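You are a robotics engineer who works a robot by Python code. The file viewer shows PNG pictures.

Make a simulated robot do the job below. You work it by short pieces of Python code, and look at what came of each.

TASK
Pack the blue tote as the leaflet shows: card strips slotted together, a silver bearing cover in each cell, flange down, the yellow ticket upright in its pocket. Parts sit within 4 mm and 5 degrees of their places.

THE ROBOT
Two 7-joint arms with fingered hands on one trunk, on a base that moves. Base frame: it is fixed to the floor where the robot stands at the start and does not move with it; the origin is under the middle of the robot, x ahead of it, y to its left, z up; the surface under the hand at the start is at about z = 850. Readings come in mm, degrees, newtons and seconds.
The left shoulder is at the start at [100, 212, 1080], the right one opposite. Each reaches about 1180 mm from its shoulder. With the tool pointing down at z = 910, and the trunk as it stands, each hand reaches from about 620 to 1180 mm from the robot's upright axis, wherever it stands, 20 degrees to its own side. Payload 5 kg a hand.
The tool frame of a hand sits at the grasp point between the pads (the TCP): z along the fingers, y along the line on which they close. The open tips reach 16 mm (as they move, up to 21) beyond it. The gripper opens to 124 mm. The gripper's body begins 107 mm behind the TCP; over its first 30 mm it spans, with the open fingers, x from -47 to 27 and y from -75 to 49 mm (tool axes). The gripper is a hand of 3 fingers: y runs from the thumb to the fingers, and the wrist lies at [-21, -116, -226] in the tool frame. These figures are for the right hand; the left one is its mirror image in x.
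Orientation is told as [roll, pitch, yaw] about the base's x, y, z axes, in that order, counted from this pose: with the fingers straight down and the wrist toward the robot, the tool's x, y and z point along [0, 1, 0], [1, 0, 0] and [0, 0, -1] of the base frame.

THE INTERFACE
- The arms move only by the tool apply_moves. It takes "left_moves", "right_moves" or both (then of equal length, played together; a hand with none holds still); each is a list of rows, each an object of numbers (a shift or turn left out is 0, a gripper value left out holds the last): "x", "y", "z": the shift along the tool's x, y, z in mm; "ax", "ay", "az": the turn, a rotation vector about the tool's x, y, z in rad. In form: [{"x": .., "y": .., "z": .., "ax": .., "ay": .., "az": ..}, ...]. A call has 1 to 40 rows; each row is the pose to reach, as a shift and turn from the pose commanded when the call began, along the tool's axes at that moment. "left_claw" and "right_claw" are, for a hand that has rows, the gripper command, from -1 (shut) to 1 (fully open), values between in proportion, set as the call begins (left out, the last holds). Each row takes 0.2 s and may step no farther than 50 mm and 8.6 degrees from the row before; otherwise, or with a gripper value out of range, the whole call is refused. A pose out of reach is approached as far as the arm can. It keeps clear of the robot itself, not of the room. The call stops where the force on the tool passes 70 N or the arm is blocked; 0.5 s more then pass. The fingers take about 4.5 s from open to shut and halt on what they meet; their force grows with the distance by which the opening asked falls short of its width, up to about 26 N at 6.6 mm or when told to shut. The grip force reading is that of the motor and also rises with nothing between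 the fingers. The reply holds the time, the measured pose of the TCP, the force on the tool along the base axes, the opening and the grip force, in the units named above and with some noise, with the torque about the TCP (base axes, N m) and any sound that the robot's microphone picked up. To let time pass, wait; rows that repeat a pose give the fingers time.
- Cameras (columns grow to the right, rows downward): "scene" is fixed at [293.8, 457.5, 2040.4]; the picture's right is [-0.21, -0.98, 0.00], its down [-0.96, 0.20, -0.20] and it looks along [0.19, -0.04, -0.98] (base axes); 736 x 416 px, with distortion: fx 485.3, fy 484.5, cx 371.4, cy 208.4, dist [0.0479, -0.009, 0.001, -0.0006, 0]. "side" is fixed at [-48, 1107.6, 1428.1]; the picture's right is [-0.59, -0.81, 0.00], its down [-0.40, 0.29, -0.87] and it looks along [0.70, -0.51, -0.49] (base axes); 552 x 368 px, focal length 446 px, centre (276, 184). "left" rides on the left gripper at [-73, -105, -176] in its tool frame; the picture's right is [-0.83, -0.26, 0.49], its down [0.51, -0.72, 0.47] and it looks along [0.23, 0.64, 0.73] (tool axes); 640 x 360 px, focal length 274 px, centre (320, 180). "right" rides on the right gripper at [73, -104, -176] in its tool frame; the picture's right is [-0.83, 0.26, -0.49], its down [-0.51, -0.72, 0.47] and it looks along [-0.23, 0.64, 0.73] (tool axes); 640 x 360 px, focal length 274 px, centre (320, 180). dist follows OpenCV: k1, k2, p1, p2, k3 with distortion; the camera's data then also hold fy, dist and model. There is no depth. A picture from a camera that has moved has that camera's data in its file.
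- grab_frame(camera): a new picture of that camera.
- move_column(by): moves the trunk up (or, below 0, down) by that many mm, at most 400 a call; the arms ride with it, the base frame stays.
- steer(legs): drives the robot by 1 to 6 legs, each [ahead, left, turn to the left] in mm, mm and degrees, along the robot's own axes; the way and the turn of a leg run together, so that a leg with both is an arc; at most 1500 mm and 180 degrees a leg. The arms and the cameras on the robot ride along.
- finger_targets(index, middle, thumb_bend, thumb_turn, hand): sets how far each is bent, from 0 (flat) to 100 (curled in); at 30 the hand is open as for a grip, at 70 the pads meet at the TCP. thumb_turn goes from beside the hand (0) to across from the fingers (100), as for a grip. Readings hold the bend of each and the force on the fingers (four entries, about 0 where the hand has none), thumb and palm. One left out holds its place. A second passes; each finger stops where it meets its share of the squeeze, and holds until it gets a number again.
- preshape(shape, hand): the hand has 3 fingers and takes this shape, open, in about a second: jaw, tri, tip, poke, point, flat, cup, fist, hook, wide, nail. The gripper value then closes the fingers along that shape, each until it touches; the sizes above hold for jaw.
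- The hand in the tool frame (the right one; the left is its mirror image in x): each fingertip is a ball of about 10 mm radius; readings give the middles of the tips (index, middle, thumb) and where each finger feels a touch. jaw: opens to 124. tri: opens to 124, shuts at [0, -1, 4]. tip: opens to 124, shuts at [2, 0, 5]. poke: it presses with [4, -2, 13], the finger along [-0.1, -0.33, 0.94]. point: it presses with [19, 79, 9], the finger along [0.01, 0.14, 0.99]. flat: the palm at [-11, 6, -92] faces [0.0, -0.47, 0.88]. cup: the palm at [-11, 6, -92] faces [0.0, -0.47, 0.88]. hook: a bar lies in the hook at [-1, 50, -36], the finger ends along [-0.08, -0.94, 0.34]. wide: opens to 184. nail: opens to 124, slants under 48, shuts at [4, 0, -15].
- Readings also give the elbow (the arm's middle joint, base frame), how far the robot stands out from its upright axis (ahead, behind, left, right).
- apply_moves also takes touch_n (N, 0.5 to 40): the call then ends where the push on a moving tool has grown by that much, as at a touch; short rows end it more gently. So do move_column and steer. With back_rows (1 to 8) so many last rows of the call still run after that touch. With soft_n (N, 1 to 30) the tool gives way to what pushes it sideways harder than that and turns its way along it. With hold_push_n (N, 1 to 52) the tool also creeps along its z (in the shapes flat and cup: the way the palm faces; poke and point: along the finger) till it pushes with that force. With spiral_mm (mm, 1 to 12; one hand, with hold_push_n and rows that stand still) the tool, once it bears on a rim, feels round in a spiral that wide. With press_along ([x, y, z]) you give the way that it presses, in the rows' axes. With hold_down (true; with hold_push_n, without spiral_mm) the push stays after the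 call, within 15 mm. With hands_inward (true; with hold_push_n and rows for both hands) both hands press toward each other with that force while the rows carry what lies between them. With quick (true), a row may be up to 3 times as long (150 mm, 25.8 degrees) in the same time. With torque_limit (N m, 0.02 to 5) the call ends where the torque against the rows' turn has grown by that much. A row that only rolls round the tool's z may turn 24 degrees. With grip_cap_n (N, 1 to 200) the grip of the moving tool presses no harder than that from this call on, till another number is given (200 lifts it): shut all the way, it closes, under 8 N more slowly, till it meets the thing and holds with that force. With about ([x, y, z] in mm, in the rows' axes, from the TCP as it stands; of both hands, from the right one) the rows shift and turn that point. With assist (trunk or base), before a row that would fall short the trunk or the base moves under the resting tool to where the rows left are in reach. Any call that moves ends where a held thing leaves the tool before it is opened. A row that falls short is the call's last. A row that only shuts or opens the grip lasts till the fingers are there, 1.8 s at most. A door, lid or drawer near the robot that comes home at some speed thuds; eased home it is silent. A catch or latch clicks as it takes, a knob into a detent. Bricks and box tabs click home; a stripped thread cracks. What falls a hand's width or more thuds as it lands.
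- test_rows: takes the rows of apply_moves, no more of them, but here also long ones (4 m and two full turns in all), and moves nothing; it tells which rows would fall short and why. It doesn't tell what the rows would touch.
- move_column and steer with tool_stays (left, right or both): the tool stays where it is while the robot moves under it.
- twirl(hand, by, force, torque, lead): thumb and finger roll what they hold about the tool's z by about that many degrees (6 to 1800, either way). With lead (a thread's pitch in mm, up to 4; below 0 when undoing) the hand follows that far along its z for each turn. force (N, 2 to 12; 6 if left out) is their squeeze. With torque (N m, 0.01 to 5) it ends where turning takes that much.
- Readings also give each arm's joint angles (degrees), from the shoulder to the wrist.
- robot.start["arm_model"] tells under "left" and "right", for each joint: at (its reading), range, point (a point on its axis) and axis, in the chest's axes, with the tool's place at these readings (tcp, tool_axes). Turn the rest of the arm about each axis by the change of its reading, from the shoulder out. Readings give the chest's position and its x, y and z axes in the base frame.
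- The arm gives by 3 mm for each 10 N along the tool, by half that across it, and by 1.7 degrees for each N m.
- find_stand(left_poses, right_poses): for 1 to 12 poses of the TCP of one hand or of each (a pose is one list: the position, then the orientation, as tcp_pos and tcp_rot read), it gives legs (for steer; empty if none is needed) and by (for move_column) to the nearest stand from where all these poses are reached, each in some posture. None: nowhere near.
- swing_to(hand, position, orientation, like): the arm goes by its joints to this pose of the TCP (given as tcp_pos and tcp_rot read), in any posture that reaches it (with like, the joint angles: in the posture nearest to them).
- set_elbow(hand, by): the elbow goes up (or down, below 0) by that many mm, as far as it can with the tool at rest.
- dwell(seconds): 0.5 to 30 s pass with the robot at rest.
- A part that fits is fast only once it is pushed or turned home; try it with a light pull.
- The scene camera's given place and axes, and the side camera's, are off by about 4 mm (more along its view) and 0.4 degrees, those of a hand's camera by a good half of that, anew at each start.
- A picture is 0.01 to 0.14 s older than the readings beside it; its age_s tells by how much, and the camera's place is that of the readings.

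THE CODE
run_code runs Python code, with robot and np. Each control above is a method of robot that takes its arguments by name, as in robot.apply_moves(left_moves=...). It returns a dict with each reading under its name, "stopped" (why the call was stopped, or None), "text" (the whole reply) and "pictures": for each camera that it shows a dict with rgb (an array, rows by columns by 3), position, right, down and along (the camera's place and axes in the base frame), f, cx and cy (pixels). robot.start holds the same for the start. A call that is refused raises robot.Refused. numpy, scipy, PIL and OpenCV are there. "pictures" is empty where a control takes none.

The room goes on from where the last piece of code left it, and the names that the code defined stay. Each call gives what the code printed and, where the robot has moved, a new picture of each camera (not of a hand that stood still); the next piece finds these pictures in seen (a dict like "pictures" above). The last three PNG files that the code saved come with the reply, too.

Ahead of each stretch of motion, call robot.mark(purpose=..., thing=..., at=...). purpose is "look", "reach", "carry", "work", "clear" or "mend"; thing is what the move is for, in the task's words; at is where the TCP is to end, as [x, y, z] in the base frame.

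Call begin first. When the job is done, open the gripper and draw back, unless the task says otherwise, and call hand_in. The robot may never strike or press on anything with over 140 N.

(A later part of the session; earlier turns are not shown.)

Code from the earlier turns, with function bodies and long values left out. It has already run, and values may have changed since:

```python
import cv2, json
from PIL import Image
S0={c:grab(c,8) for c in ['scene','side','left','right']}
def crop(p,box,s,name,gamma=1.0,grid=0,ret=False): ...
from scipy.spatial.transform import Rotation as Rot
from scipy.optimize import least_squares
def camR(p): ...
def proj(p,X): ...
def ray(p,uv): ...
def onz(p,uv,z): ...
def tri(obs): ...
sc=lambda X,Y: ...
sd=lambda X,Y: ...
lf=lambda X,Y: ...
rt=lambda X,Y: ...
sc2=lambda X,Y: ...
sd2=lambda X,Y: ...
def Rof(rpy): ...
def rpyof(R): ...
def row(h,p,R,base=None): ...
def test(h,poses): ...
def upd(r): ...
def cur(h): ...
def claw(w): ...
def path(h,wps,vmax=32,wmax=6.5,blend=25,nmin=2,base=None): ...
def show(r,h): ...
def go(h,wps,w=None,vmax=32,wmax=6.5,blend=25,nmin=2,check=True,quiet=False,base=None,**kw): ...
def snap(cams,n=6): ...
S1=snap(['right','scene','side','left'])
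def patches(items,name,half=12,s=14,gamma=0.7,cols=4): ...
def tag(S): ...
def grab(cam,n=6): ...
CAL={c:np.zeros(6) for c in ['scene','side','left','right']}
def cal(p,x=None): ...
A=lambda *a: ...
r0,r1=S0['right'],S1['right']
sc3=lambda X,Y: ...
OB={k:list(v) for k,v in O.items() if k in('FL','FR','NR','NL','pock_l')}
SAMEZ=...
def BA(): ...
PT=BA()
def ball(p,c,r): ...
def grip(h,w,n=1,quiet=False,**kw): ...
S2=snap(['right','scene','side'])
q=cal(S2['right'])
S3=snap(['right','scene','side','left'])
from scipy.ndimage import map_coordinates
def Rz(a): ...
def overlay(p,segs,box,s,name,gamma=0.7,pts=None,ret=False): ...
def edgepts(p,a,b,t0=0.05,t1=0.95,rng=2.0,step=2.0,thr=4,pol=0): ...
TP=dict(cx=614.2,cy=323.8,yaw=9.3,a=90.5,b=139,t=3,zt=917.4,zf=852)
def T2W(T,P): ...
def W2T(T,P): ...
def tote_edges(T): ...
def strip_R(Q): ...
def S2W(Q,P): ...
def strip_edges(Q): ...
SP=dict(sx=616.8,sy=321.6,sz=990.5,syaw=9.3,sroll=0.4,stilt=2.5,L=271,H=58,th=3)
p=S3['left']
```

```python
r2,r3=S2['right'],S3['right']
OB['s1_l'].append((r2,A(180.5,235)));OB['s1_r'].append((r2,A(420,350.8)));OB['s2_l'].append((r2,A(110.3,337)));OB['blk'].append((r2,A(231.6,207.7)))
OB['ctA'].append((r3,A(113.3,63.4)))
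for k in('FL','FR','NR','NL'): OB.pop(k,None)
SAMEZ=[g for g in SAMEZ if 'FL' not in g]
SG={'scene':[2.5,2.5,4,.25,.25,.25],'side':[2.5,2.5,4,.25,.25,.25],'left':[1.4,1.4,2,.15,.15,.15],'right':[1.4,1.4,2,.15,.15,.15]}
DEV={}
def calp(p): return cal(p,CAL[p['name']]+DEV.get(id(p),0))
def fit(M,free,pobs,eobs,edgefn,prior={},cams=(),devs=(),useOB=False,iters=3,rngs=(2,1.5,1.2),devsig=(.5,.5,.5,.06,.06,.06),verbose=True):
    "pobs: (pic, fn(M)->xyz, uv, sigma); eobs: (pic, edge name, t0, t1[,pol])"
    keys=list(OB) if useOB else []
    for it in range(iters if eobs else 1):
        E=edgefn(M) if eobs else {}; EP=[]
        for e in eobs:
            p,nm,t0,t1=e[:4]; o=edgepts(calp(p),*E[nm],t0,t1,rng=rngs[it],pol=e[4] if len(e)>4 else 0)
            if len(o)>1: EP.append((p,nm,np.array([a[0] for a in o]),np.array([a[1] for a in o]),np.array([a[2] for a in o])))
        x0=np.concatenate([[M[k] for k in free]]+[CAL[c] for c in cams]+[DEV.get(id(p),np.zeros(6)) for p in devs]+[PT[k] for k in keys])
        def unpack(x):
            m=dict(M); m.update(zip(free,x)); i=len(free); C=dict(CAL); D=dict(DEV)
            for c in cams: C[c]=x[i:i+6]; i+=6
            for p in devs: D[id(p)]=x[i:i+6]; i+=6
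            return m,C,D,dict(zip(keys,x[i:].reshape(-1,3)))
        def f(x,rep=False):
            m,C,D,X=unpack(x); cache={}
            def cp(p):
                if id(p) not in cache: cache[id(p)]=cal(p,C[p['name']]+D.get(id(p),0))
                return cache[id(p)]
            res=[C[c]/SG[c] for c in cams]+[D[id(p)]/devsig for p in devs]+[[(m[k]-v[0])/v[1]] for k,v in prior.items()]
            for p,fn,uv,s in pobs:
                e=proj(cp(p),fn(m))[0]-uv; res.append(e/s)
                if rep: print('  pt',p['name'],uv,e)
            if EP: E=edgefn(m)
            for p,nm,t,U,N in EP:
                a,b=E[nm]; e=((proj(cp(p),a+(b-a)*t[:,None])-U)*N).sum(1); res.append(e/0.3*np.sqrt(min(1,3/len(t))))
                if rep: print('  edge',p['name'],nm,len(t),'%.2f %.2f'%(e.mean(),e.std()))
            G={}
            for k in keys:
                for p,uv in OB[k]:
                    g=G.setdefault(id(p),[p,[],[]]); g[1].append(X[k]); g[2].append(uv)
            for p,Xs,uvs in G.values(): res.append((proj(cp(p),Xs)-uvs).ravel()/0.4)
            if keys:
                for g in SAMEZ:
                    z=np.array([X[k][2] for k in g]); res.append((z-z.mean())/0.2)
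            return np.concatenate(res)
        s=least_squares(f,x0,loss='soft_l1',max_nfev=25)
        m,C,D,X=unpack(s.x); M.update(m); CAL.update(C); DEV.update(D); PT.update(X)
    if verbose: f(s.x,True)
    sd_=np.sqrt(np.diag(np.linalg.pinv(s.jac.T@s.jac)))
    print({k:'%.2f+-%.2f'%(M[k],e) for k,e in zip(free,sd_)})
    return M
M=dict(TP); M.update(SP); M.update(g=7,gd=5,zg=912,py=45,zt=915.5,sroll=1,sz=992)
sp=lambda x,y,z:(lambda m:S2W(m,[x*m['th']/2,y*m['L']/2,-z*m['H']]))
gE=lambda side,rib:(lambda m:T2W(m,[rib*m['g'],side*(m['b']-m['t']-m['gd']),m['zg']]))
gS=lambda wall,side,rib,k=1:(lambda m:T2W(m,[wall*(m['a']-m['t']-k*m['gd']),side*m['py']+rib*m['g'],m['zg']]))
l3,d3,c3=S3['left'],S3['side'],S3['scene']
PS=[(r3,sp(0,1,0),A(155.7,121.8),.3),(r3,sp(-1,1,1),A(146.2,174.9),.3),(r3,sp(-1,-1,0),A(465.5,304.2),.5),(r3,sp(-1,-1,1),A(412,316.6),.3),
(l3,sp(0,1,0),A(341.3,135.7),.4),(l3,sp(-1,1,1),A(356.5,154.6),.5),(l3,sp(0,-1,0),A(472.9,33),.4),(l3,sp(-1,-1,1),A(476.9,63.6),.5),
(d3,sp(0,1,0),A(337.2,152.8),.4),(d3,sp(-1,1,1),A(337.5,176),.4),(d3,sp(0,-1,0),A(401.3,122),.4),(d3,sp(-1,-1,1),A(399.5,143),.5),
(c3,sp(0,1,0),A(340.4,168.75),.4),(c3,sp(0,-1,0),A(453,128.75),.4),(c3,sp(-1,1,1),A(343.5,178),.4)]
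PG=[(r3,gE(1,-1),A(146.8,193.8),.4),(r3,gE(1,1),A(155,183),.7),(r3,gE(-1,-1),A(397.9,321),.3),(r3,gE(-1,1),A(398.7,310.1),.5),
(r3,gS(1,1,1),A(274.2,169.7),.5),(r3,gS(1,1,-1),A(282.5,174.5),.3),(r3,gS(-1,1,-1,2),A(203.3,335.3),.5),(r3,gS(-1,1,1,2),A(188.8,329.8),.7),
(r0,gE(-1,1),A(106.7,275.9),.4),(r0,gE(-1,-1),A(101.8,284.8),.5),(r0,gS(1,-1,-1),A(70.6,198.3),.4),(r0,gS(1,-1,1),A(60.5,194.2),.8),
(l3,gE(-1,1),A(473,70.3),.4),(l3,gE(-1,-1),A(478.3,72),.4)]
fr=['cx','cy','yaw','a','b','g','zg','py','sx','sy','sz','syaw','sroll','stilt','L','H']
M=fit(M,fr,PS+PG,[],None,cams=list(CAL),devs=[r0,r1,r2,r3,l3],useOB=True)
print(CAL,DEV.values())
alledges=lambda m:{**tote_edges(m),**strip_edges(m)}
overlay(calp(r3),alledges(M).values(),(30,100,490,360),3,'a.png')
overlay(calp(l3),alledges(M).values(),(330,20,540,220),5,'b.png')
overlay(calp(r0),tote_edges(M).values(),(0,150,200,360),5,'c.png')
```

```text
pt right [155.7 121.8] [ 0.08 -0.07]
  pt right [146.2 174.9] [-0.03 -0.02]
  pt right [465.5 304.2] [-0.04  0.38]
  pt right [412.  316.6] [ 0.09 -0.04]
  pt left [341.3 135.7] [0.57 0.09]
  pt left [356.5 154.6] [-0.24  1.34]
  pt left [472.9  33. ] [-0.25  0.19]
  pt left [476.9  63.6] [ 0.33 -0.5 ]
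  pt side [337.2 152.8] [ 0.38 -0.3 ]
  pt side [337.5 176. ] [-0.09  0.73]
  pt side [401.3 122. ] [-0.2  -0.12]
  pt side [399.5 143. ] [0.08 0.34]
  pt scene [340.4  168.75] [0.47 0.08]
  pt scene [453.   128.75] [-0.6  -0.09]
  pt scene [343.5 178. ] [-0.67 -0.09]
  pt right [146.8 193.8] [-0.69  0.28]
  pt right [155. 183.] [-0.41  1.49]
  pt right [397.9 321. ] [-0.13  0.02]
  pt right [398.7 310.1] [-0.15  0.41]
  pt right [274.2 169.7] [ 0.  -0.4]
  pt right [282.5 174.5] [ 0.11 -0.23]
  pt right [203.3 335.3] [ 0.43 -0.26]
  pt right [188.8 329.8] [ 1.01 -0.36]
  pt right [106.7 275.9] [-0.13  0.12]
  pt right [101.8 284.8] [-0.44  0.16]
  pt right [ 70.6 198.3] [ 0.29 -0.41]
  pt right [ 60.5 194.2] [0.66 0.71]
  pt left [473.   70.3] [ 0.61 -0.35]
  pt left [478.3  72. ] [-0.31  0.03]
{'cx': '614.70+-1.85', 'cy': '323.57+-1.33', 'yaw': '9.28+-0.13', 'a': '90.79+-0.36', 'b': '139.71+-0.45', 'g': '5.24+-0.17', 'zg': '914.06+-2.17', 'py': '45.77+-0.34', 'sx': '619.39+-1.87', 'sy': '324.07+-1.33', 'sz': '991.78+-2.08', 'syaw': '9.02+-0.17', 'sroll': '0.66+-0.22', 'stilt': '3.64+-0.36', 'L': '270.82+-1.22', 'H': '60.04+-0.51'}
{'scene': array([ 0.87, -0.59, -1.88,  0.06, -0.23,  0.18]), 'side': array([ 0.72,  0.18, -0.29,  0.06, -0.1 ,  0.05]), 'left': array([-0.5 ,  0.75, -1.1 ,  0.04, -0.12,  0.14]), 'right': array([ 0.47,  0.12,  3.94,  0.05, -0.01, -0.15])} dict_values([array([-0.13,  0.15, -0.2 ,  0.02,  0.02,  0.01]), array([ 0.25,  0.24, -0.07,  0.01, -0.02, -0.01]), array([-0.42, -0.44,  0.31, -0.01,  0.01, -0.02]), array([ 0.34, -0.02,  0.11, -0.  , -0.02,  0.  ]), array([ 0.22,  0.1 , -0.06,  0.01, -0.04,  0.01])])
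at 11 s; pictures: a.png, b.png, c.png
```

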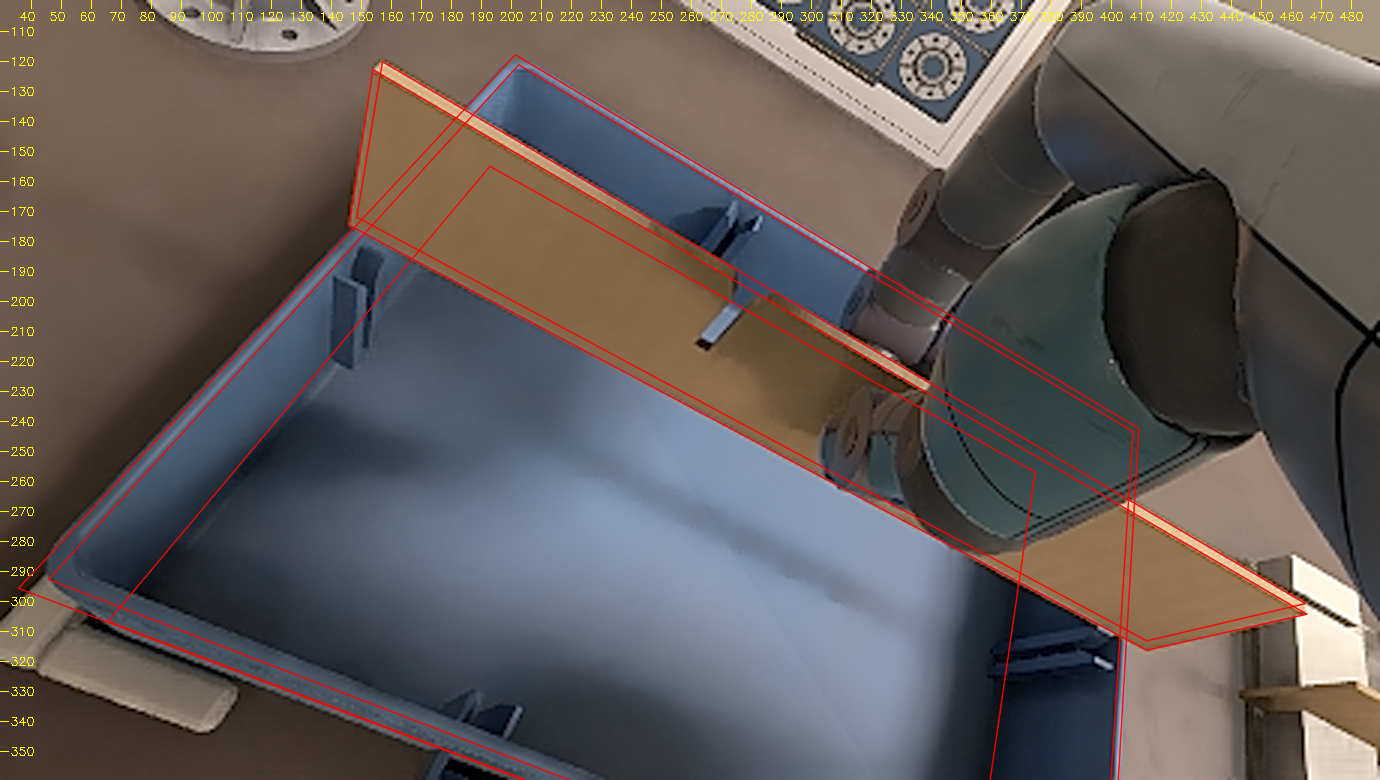

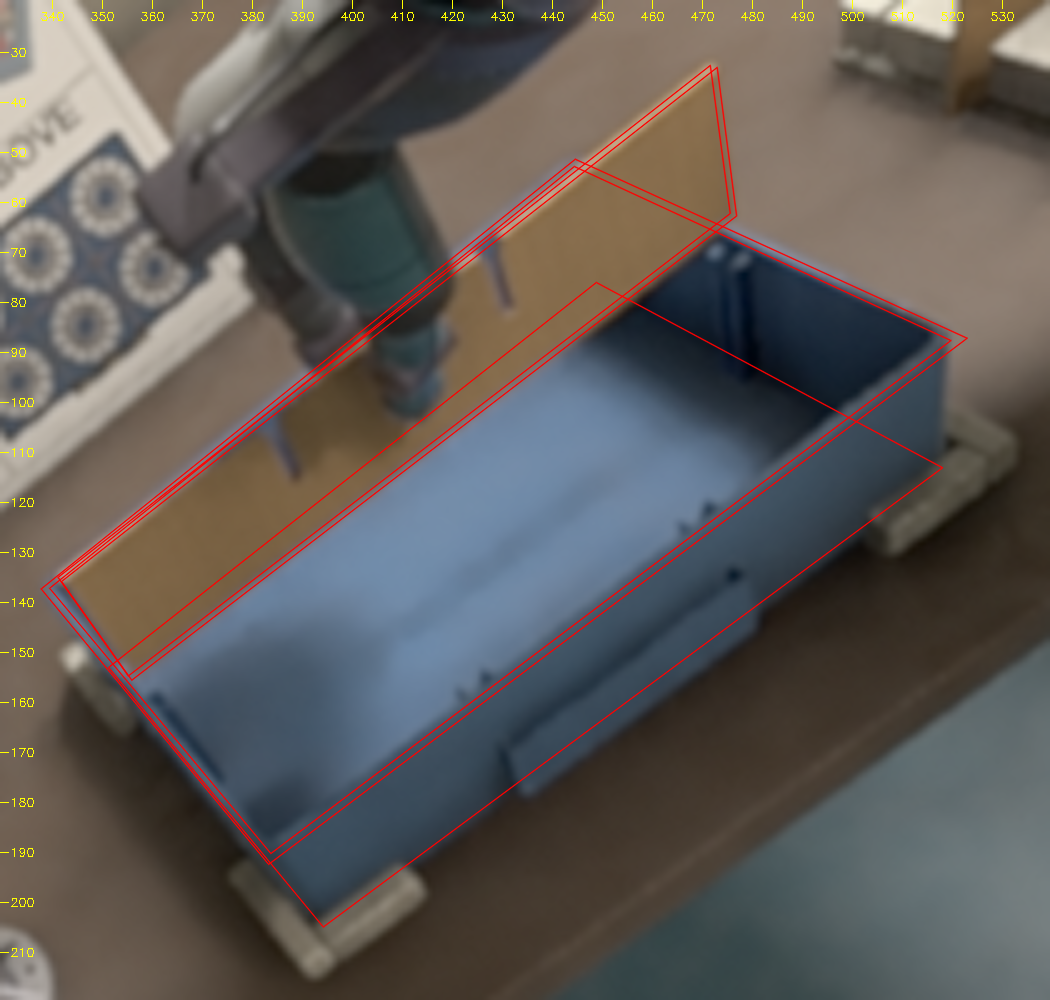

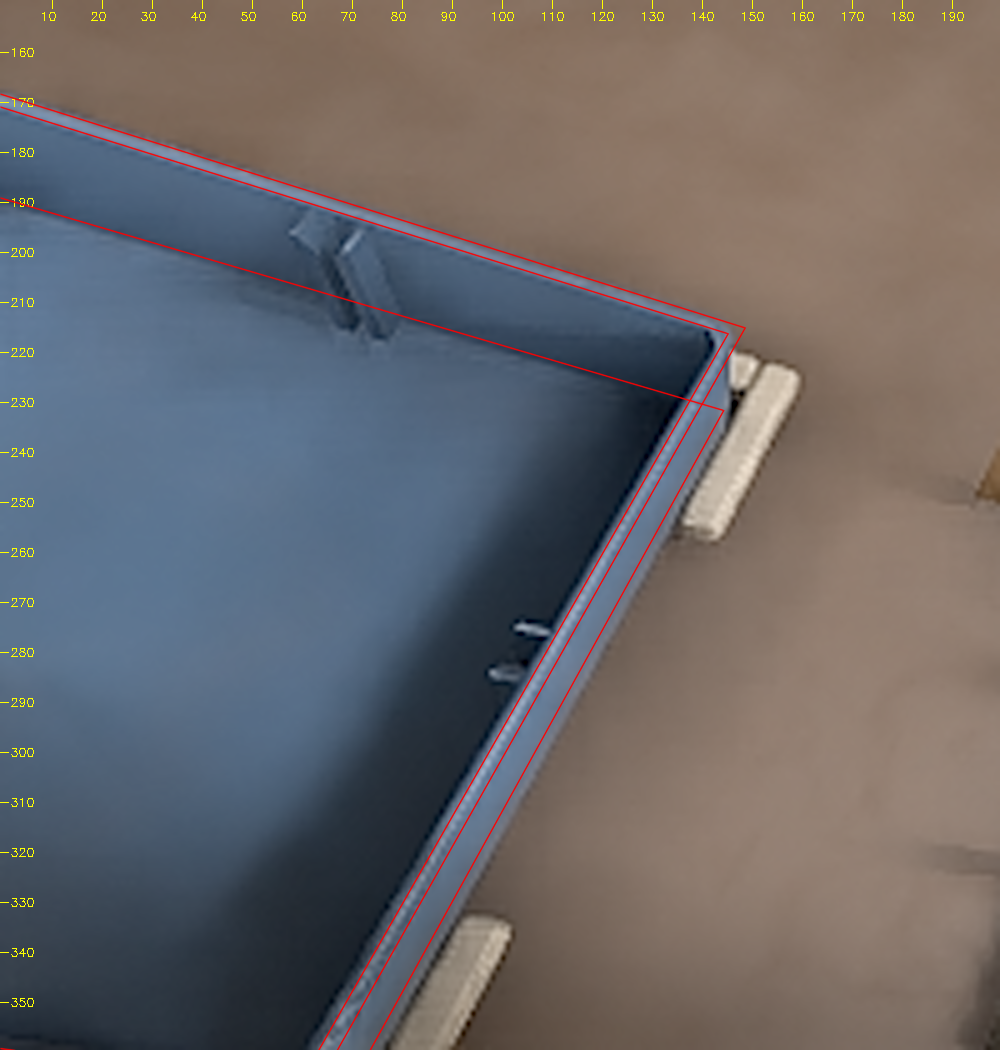

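```python
M['zt']=917.5; M['a']=90.3; M['b']=139.2
l0,d0,c0=S0['left'],S0['side'],S0['scene']
ET=[(r3,'oL',.08,.45),(r3,'oF',.05,.4),(r3,'iR',.3,.5),(r3,'oR',.3,.48),(r3,'iN',.05,.25),(r3,'iF',.05,.3),
(r0,'oF',.5,.95),(r0,'iF',.72,.95),(r0,'iR',.15,.95),
(l0,'oF',.05,.95),(l3,'oR',.05,.45),(l3,'iR',.05,.4),(l0,'oR',.05,.95),(l0,'iR',.6,.95),
(d0,'oF',.05,.95),(d0,'oL',.05,.95),(d0,'iR',.05,.95),
(c0,'oF',.05,.95),(c0,'iR',.05,.95),(c0,'iL',.05,.95)]
ES=[(r3,'sTf',.02,.3),(r3,'sTn',.02,.25),(r3,'sBn',.02,.5),(r3,'sBn',.8,.98),(r3,'sLn',.1,.9),(r3,'sRn',.1,.9),(r3,'sTn',.85,.98),
(l3,'sBn',.05,.95),(l3,'sRn',.1,.9),(d3,'sBn',.05,.95),(c3,'sBn',.05,.4)]
fr=['cx','cy','yaw','a','b','g','zg','py','zt','t','gd','sx','sy','sz','syaw','sroll','stilt','L','H','th']
M=fit(M,fr,PS+PG,ET+ES,alledges,cams=list(CAL),devs=[r0,r1,r2,r3,l3,l0],useOB=True,iters=2,rngs=(1.3,1.0),prior={'t':(3,.5),'gd':(5,1),'th':(3,.3)})
print(CAL)
overlay(calp(r3),alledges(M).values(),(30,100,490,360),3,'a.png')
print('strip bottom ends in tote',W2T(M,S2W(M,[[0,M['L']/2,-M['H']],[0,-M['L']/2,-M['H']],[0,0,0]])), 'inner half',M['b']-M['t'])
```

```text
pt right [155.7 121.8] [ 0.23 -0.09]
  pt right [146.2 174.9] [0.08 0.27]
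  pt right [465.5 304.2] [0.12 0.74]
  pt right [412.  316.6] [-0.05  0.45]
  pt left [341.3 135.7] [ 0.25 -0.25]
  pt left [356.5 154.6] [-0.55  1.09]
  pt left [472.9  33. ] [-0.14  0.44]
  pt left [476.9  63.6] [ 0.36 -0.11]
  pt side [337.2 152.8] [ 0.32 -0.  ]
  pt side [337.5 176. ] [-0.16  1.11]
  pt side [401.3 122. ] [-0.16  0.28]
  pt side [399.5 143. ] [0.11 0.83]
  pt scene [340.4  168.75] [ 0.6  -0.05]
  pt scene [453.   128.75] [-0.65  0.09]
  pt scene [343.5 178. ] [-0.55 -0.19]
  pt right [146.8 193.8] [-1.27 -0.25]
  pt right [155. 183.] [-0.82  0.84]
  pt right [397.9 321. ] [-0.06  0.16]
  pt right [398.7 310.1] [-0.06  0.36]
  pt right [274.2 169.7] [-0.12 -0.33]
  pt right [282.5 174.5] [ 0.13 -0.07]
  pt right [203.3 335.3] [ 0.15 -0.15]
  pt right [188.8 329.8] [ 0.46 -0.39]
  pt right [106.7 275.9] [-0.04  0.26]
  pt right [101.8 284.8] [-0.46  0.46]
  pt right [ 70.6 198.3] [ 0.07 -0.11]
  pt right [ 60.5 194.2] [0.29 0.95]
  pt left [473.   70.3] [ 0.49 -0.21]
  pt left [478.3  72. ] [-0.37  0.24]
  edge right oL 54 0.10 0.27
  edge right oF 47 -0.11 0.12
  edge right iR 19 -0.27 0.11
  edge right oR 11 0.17 0.23
  edge right iN 10 -0.02 0.24
  edge right iF 34 -0.03 0.06
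  edge right oF 58 0.06 0.23
  edge right iF 27 -0.23 0.06
  edge right iR 60 -0.02 0.35
  edge left oF 47 0.18 0.13
  edge left oR 7 0.30 0.08
  edge left iR 13 -0.34 0.26
  edge left oR 10 0.15 0.08
  edge left iR 12 -0.04 0.11
  edge side oL 29 0.06 0.13
  edge side iR 25 0.04 0.46
  edge scene oF 28 0.20 0.04
  edge scene iR 31 0.07 0.12
  edge scene iL 7 -0.21 0.06
  edge right sTf 61 0.05 0.08
  edge right sTn 51 -0.05 0.08
  edge right sBn 81 0.07 0.11
  edge right sBn 21 -0.18 0.29
  edge right sLn 20 0.10 0.11
  edge right sRn 21 0.04 0.18
  edge right sTn 17 -0.00 0.05
  edge left sBn 68 -0.06 0.22
  edge left sRn 12 -0.04 0.10
  edge side sBn 28 -0.15 0.16
  edge scene sBn 19 -0.10 0.10
{'cx': '615.15+-1.76', 'cy': '324.54+-1.22', 'yaw': '9.13+-0.11', 'a': '89.70+-0.27', 'b': '139.12+-0.32', 'g': '5.34+-0.16', 'zg': '913.54+-2.03', 'py': '45.54+-0.28', 'zt': '916.85+-2.00', 't': '2.58+-0.16', 'gd': '4.47+-0.13', 'sx': '619.36+-1.77', 'sy': '324.65+-1.22', 'sz': '991.61+-1.98', 'syaw': '8.86+-0.15', 'sroll': '0.68+-0.17', 'stilt': '3.61+-0.28', 'L': '270.39+-0.98', 'H': '60.30+-0.43', 'th': '3.06+-0.16'}
{'scene': array([-0.15, -0.19, -2.49,  0.05, -0.24,  0.14]), 'side': array([ 0.01, -0.28, -0.61,  0.05, -0.11,  0.02]), 'left': array([ 0.11,  0.21, -1.21,  0.18, -0.14,  0.29]), 'right': array([ 0.24,  0.16,  3.92, -0.02, -0.  , -0.26])}
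strip bottom ends in tote [[   1.14  135.36  933.05]
 [  -0.36 -135.01  929.84]
 [   4.17   -0.56  991.61]] inner half 136.5368606863732
at 11 s; pictures: a.png
```

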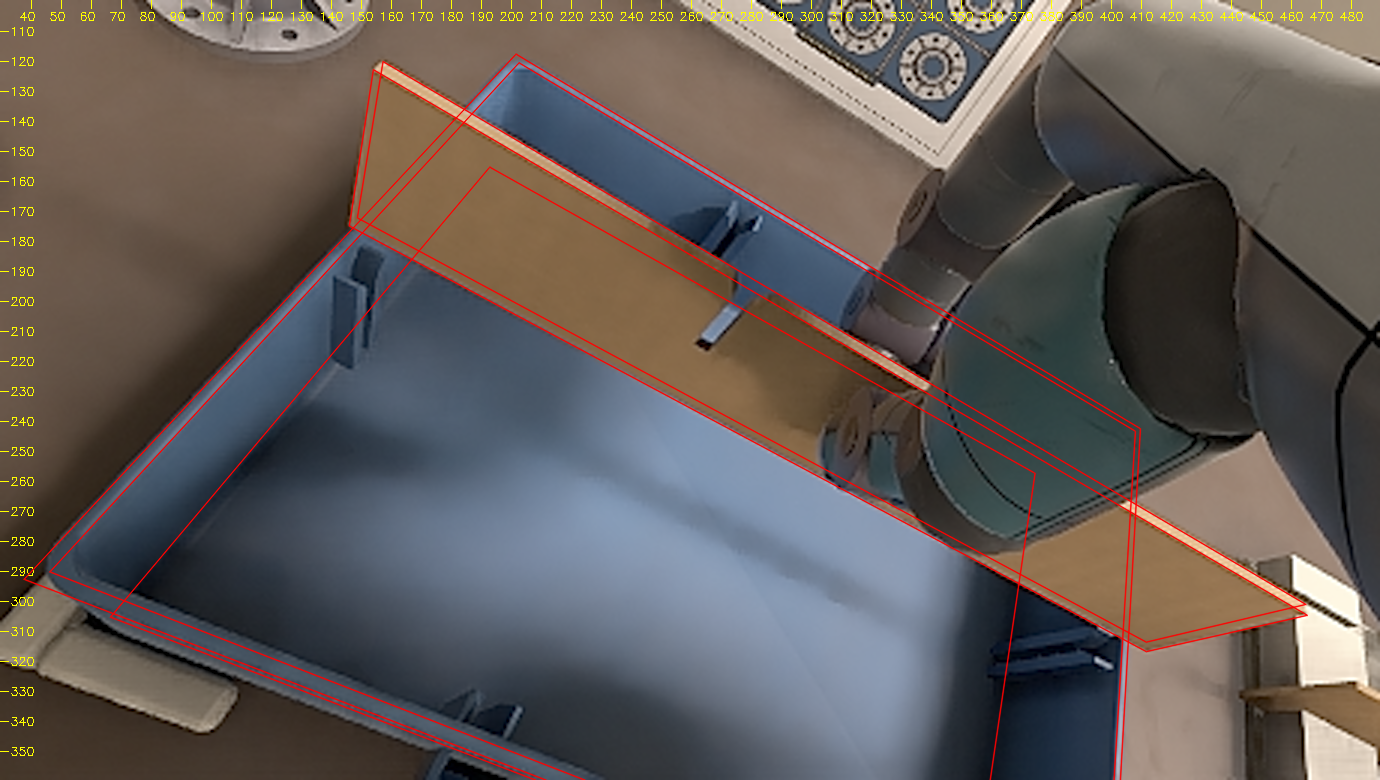

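```python
def inhand(h,Q):
    p,R=cur(h); return R.T@(A(Q['sx'],Q['sy'],Q['sz'])-p),R.T@strip_R(Q)
def handfor(G,pos,Ro):
    R=Ro@G[1].T; return list(np.array(pos,float)-R@G[0])+list(rpyof(R))
def objnow(h,G,Q):
    p,R=cur(h); c=p+R@G[0]; Ro=R@G[1]; e=Rot.from_matrix(Ro).as_euler('xyz',degrees=True)
    Q.update(sx=c[0],sy=c[1],sz=c[2],sroll=e[0],stilt=e[1],syaw=e[2]); return Q
def rep(Q): print('bottom ends / top mid in tote',W2T(Q,S2W(Q,[[0,Q['L']/2,-Q['H']],[0,-Q['L']/2,-Q['H']],[0,0,0]])).round(1).tolist(),'roll,tilt,yaw',np.round([Q['sroll'],Q['stilt'],Q['syaw']-Q['yaw']],2))
G=inhand('right',M); print(G)
tg=handfor(G,T2W(M,[0,0,M['zt']+3+M['H']])[0],Rz(M['yaw'])); print(tg)
robot.mark(purpose='carry',thing='long card strip',at=[612,324,897])
r=go('right',[tg],vmax=6,wmax=2)
Q=objnow('right',G,dict(M)); rep(Q)
S4=snap(['right','left'])
overlay(cal(S4['right'],CAL['right']+DEV[id(r3)]),alledges(Q).values(),(30,100,490,360),3,'a.png')
```

```text
(array([  0.41,   4.39, -15.91]), array([[-0.01,  1.  , -0.01],
       [ 1.  ,  0.01,  0.06],
       [ 0.06, -0.01, -1.  ]]))
[np.float64(611.9218478705154), np.float64(323.3420137122278), np.float64(963.9959400946015), np.float64(-0.810725769901236), np.float64(-3.6007430799269486), np.float64(9.618933785770983)]
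t 12.2 stopped: None
   tcp_pos [612.0, 324.1, 965.0]
   tcp_rot [-0.7, -3.5, 9.6]
   wrist_force [0.7, -1.0, -0.3]
   ft_torque [0.0, 0.0, 0.02]
   grip_width 0.0
   gripper_force 26.0
   finger forces [16.0, 8.2, 0.0, 0.0, 24.2, 0.0]
   fingertips [[8.3, 8.2, 4.5], [-16.0, 9.5, 5.2], [0.5, -8.6, 3.4]]
   joint angles [138.9, -2.9, -88.0, 101.6, 62.2, -93.0, 94.1]
  * right_touch [[8.4, 2.2, 4.1], [-15.4, 1.8, 4.1], [0.6, -1.3, 4.5]]
  * right joints allow a turn about the tool's z of [100.0, -210.0]
bottom ends / top mid in tote [[0.1, 136.0, 921.1], [0.1, -134.4, 920.6], [0.2, 0.7, 981.1]] roll,tilt,yaw [ 0.11  0.1  -0.01]
at 12 s; pictures: scene, right, side, a.png
```

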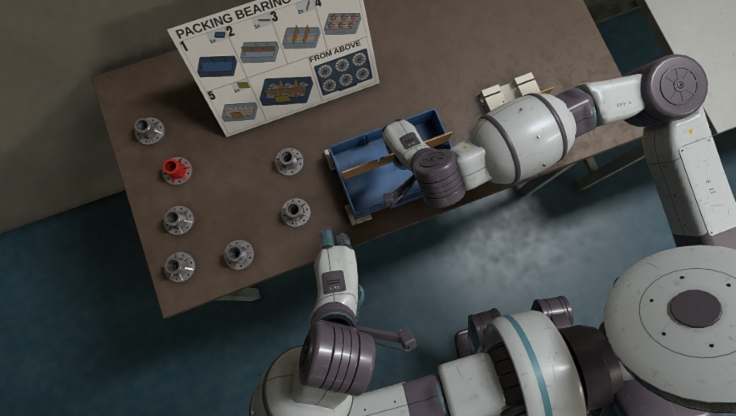

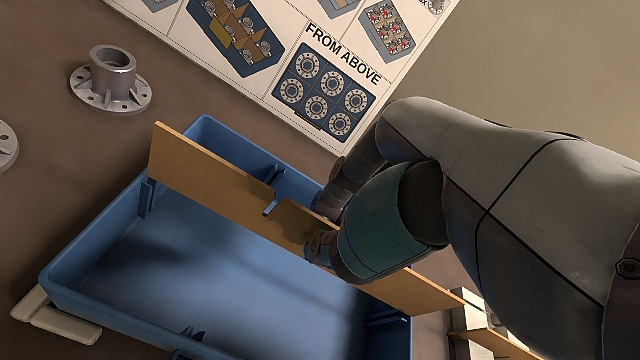

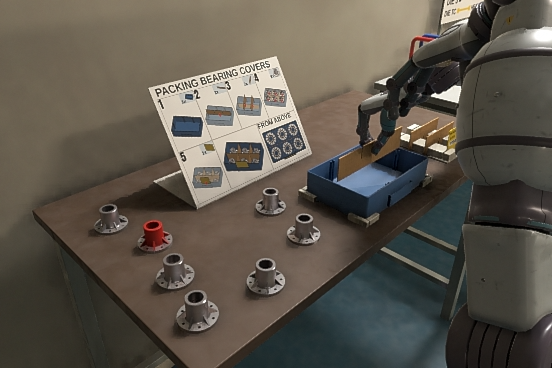

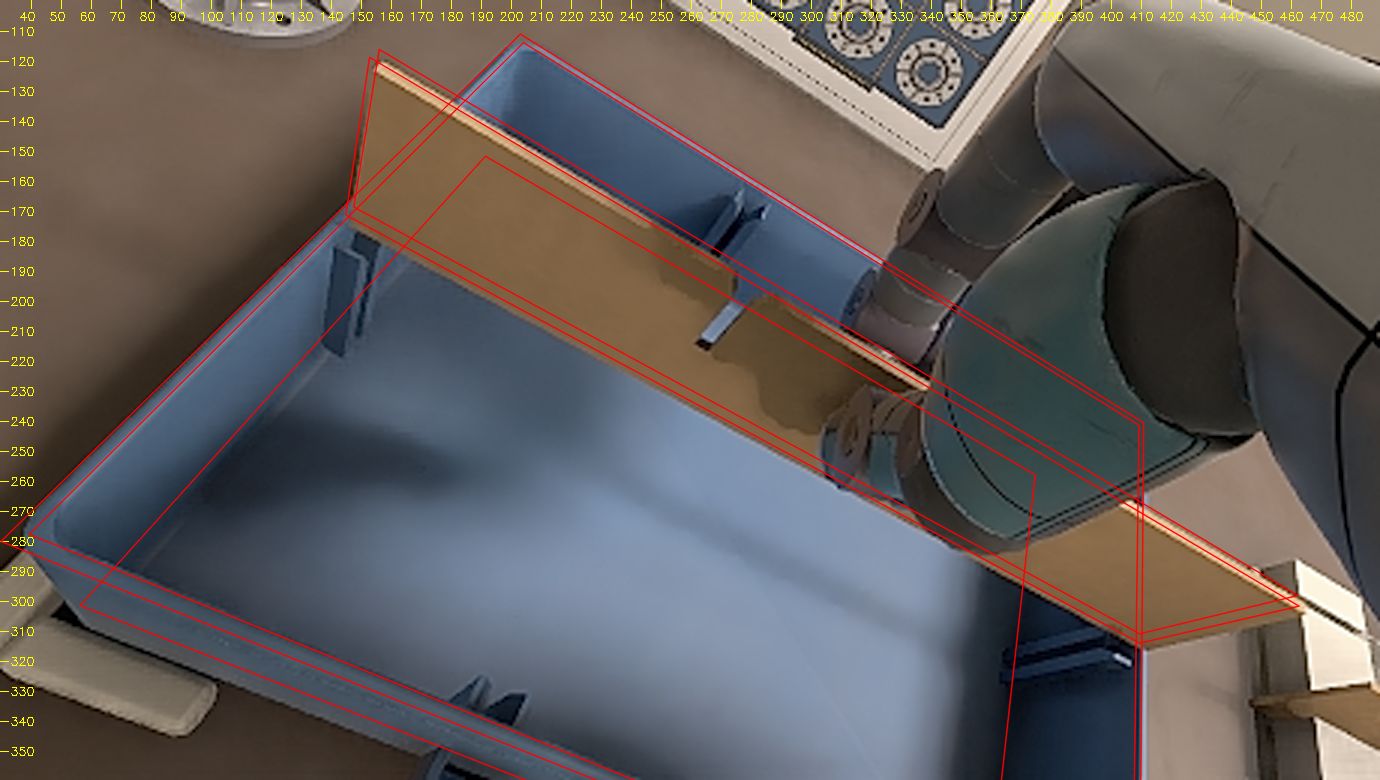

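```python
S0['st']=robot.start
for S in [S0,S1,S2,S3,S4]:
    p=A(*S['st']['right_tcp_pos']);R=Rof(S['st']['right_tcp_rot']);c=S['right']
    print(R.T@(c['position']-p),(camR(c)@R).round(4).ravel()*100)
print(seen['right']['position'],S4['right']['position'],r['pictures']['right']['position'])
for i in range(4):
    g=robot.grab_frame(camera='right'); print(g['text'],g['pictures']['right']['position'],g['pictures']['right']['along']*100)
```

```text
[  73.  -104.1 -176. ] [-83.16  26.06 -49.04 -50.5  -72.23  47.25 -23.1   64.06  73.23]
[  74.88 -104.57 -175.1 ] [-83.01  26.31 -49.17 -50.76 -72.17  47.07 -23.1   64.03  73.26]
[  71.58 -106.03 -175.5 ] [-82.99  26.31 -49.2  -50.8  -72.12  47.1  -23.09  64.08  73.22]
[  74.23 -104.33 -175.13] [-83.06  26.21 -49.14 -50.69 -72.13  47.21 -23.07  64.12  73.19]
[  72.53 -106.03 -175.3 ] [-82.86  26.36 -49.38 -50.91 -72.16  46.92 -23.27  64.02  73.21]
Traceback (most recent call last):
  File "code15", line 6, in <module>
    print(seen['right']['position'],S4['right']['position'],r['pictures']['right']['position'])
                                                            ~~~~~~~~~~~~~^^^^^^^^^
KeyError: 'right'
at 12 s; pictures: none, as the robot has not moved
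```

```python
print(seen['right']['position'],S4['right']['position'],r['pictures'].keys())
for i in range(3):
    g=robot.grab_frame(camera='right'); print(g['text'],g['pictures']['right']['position'],g['pictures']['right']['along']*100)
r4,l4=S4['right'],S4['left']
def incam(p,Q):
    q=calp(p); R=camR(q); return R@(A(Q['sx'],Q['sy'],Q['sz'])-q['position']),R@strip_R(Q)
def fromcam(p,GC,Q):
    q=calp(p); R=camR(q); c=q['position']+R.T@GC[0]; e=Rot.from_matrix(R.T@GC[1]).as_euler('xyz',degrees=True)
    Q=dict(Q); Q.update(sx=c[0],sy=c[1],sz=c[2],sroll=e[0],stilt=e[1],syaw=e[2]); return Q
GC=incam(r3,M)
fit(dict(M),[],[],[(r4,'oL',.08,.45),(r4,'oF',.05,.4),(r4,'iR',.3,.45),(r4,'oR',.3,.45),(r4,'iN',.05,.25),(r4,'iF',.05,.3)],alledges,devs=[r4],rngs=(1.5,1.2,1),devsig=(1,1,1,.06,.06,.06))
print(DEV[id(r4)],DEV[id(r3)])
Q=fromcam(r4,GC,M); rep(Q)
overlay(calp(r4),alledges(Q).values(),(120,150,190,230),12,'a.png')
overlay(calp(r4),alledges(Q).values(),(355,280,435,350),12,'b.png')
DEV[id(l4)]=DEV[id(l3)]
overlay(calp(l4),alledges(Q).values(),(330,20,540,220),5,'c.png')
print(robot.test_rows(right_moves=[{}])['text'])
```

```text
[ 484.7  378.3 1132.6] [ 484.7  378.3 1132.6] dict_keys([])
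taken [ 484.7  378.3 1132.6] [ 71.43 -12.42 -68.88]
taken [ 484.7  378.3 1132.6] [ 71.43 -12.42 -68.88]
taken [ 484.7  378.3 1132.6] [ 71.43 -12.42 -68.88]
  edge right oL 55 0.07 0.14
  edge right oF 47 -0.17 0.07
  edge right oR 15 -0.16 0.18
  edge right iN 35 0.10 0.18
  edge right iF 34 -0.10 0.07
{}
[ 0.21  0.17 -0.34 -0.1   0.01 -0.04] [ 0.23  0.02  0.42 -0.03 -0.02 -0.02]
bottom ends / top mid in tote [[-2.4, 134.0, 921.4], [-2.1, -136.4, 921.6], [-2.1, -1.1, 981.8]] roll,tilt,yaw [-0.04  0.14  0.06]
every row is in reach
right fingertips at the last pose, as now bent (base frame): [[619.0, 333.0, 961.0], [623.0, 311.0, 961.0], [604.0, 323.0, 962.0]]
at 12 s; pictures: scene, side, a.png, b.png, c.png
```

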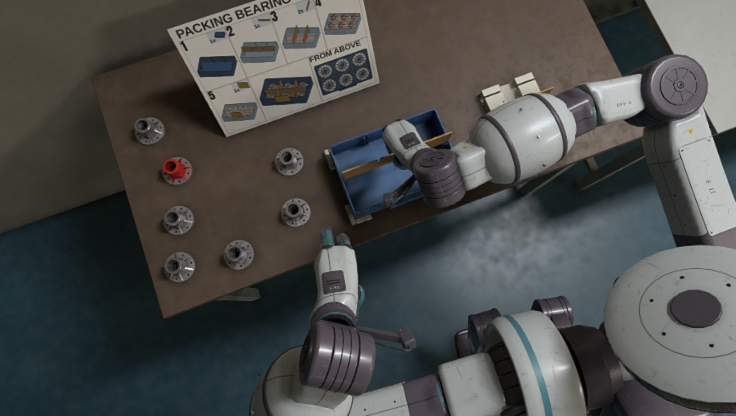

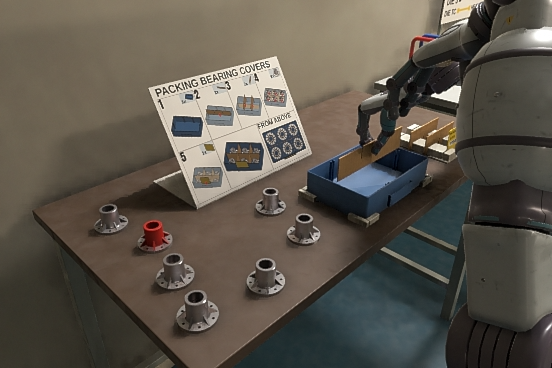

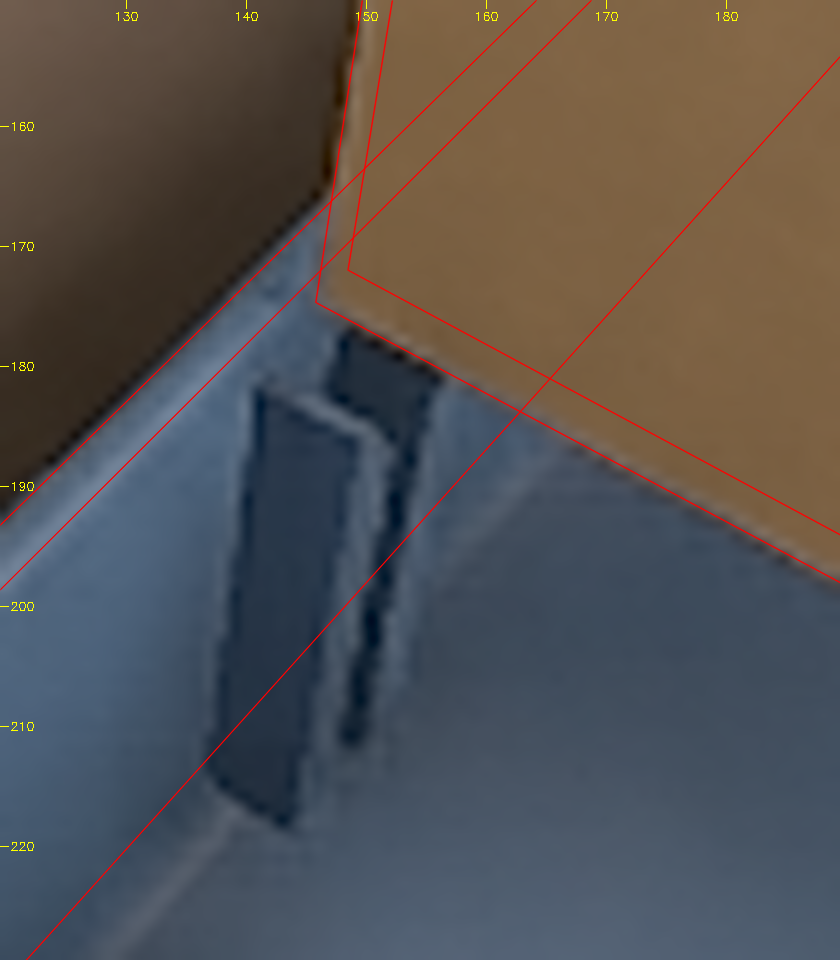

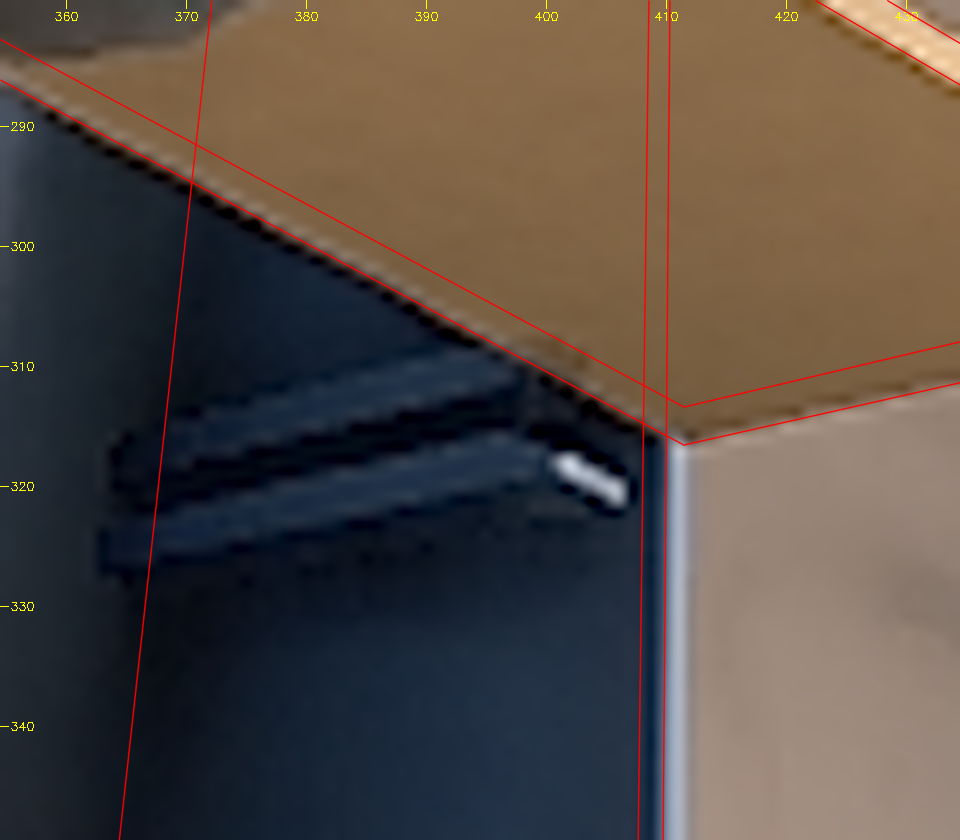

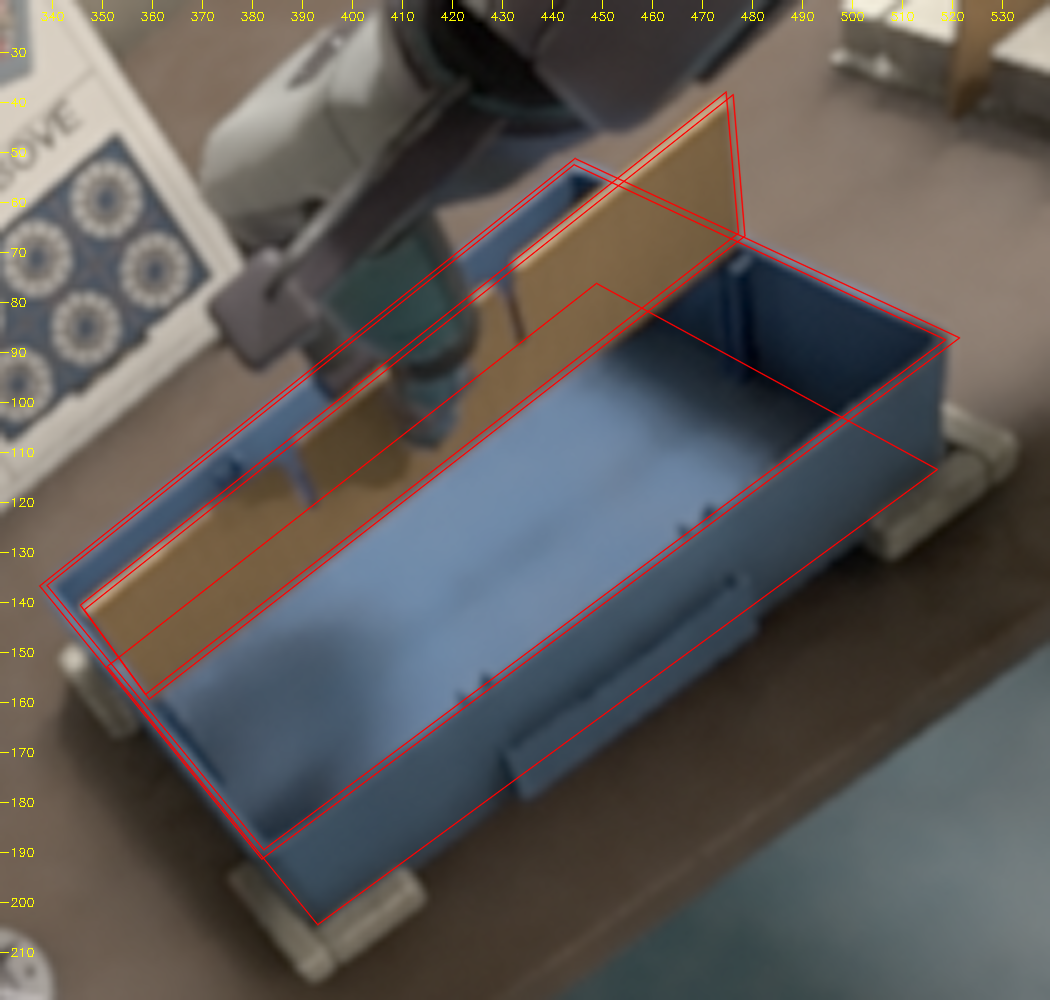

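```python
CT={}
for h in ['left','right']:
    p=A(*robot.start[h+'_tcp_pos']);R=Rof(robot.start[h+'_tcp_rot']);c=S0[h]
    CT[h]=(R.T@(c['position']-p),camR(c)@R); print(h,CT[h])
def nudge(h,Q,pos,Ro,**kw):
    "move so that held object (now at Q) ends at pos,Ro; relative to where the hand is"
    G=inhand(h,Q); return go(h,[handfor(G,q,Ro) for q in np.atleast_2d(pos)],**kw)
r=nudge('right',Q,T2W(M,[0,0,M['zt']+1.2+M['H']]),Rz(M['yaw']),vmax=3,check=False)
r5=grab('right',4)
ETR=lambda p:[(p,'oL',.08,.42),(p,'oF',.05,.4),(p,'iR',.3,.42),(p,'oR',.3,.42),(p,'iN',.05,.25),(p,'iF',.05,.3)]
fit(dict(M),[],[],ETR(r5),alledges,devs=[r5],rngs=(1.5,1.2,1),devsig=(1,1,1,.06,.06,.06))
print(DEV[id(r5)])
Q=fromcam(r5,GC,M); rep(Q)
Image.fromarray(np.hstack([overlay(calp(r5),alledges(Q).values(),b,12,None,ret=True) for b in[(120,150,170,210),(385,285,435,345)]])).save('a.png')
```

```text
left (array([ -72.1 , -104.1 , -173.43]), array([[-0.83, -0.26,  0.49],
       [ 0.51, -0.72,  0.47],
       [ 0.23,  0.64,  0.73]]))
right (array([  73. , -104.1, -176. ]), array([[-0.83,  0.26, -0.49],
       [-0.5 , -0.72,  0.47],
       [-0.23,  0.64,  0.73]]))
t 12.9 stopped: None
   tcp_pos [614.4, 325.7, 961.8]
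   tcp_rot [-0.9, -3.4, 9.5]
   wrist_force [-0.1, 0.4, -0.7]
   ft_torque [-0.02, -0.01, 0.03]
   grip_width 0.0
   gripper_force 26.4
   finger forces [15.8, 8.2, 0.0, 0.0, 24.1, 0.0]
   fingertips [[8.3, 8.2, 4.5], [-16.6, 9.0, 4.1], [0.5, -8.6, 3.4]]
   joint angles [138.6, -3.0, -88.2, 101.1, 61.9, -92.8, 93.9]
  * right_touch [[7.8, 2.1, 3.8], [-15.9, 2.5, 3.2], [0.8, -1.2, 3.6]]
  * right joints allow a turn about the tool's z of [90.0, -210.0]
  edge right oL 54 -0.02 0.15
  edge right oF 48 -0.03 0.08
  edge right oR 11 0.02 0.01
  edge right iN 51 0.00 0.22
  edge right iF 34 0.06 0.08
{}
[-0.19  0.39 -0.75  0.02 -0.    0.  ]
bottom ends / top mid in tote [[1.8, 135.4, 917.8], [1.6, -135.0, 918.5], [2.0, 0.4, 978.4]] roll,tilt,yaw [-0.14  0.31 -0.05]
at 13 s; pictures: scene, right, side, a.png
```

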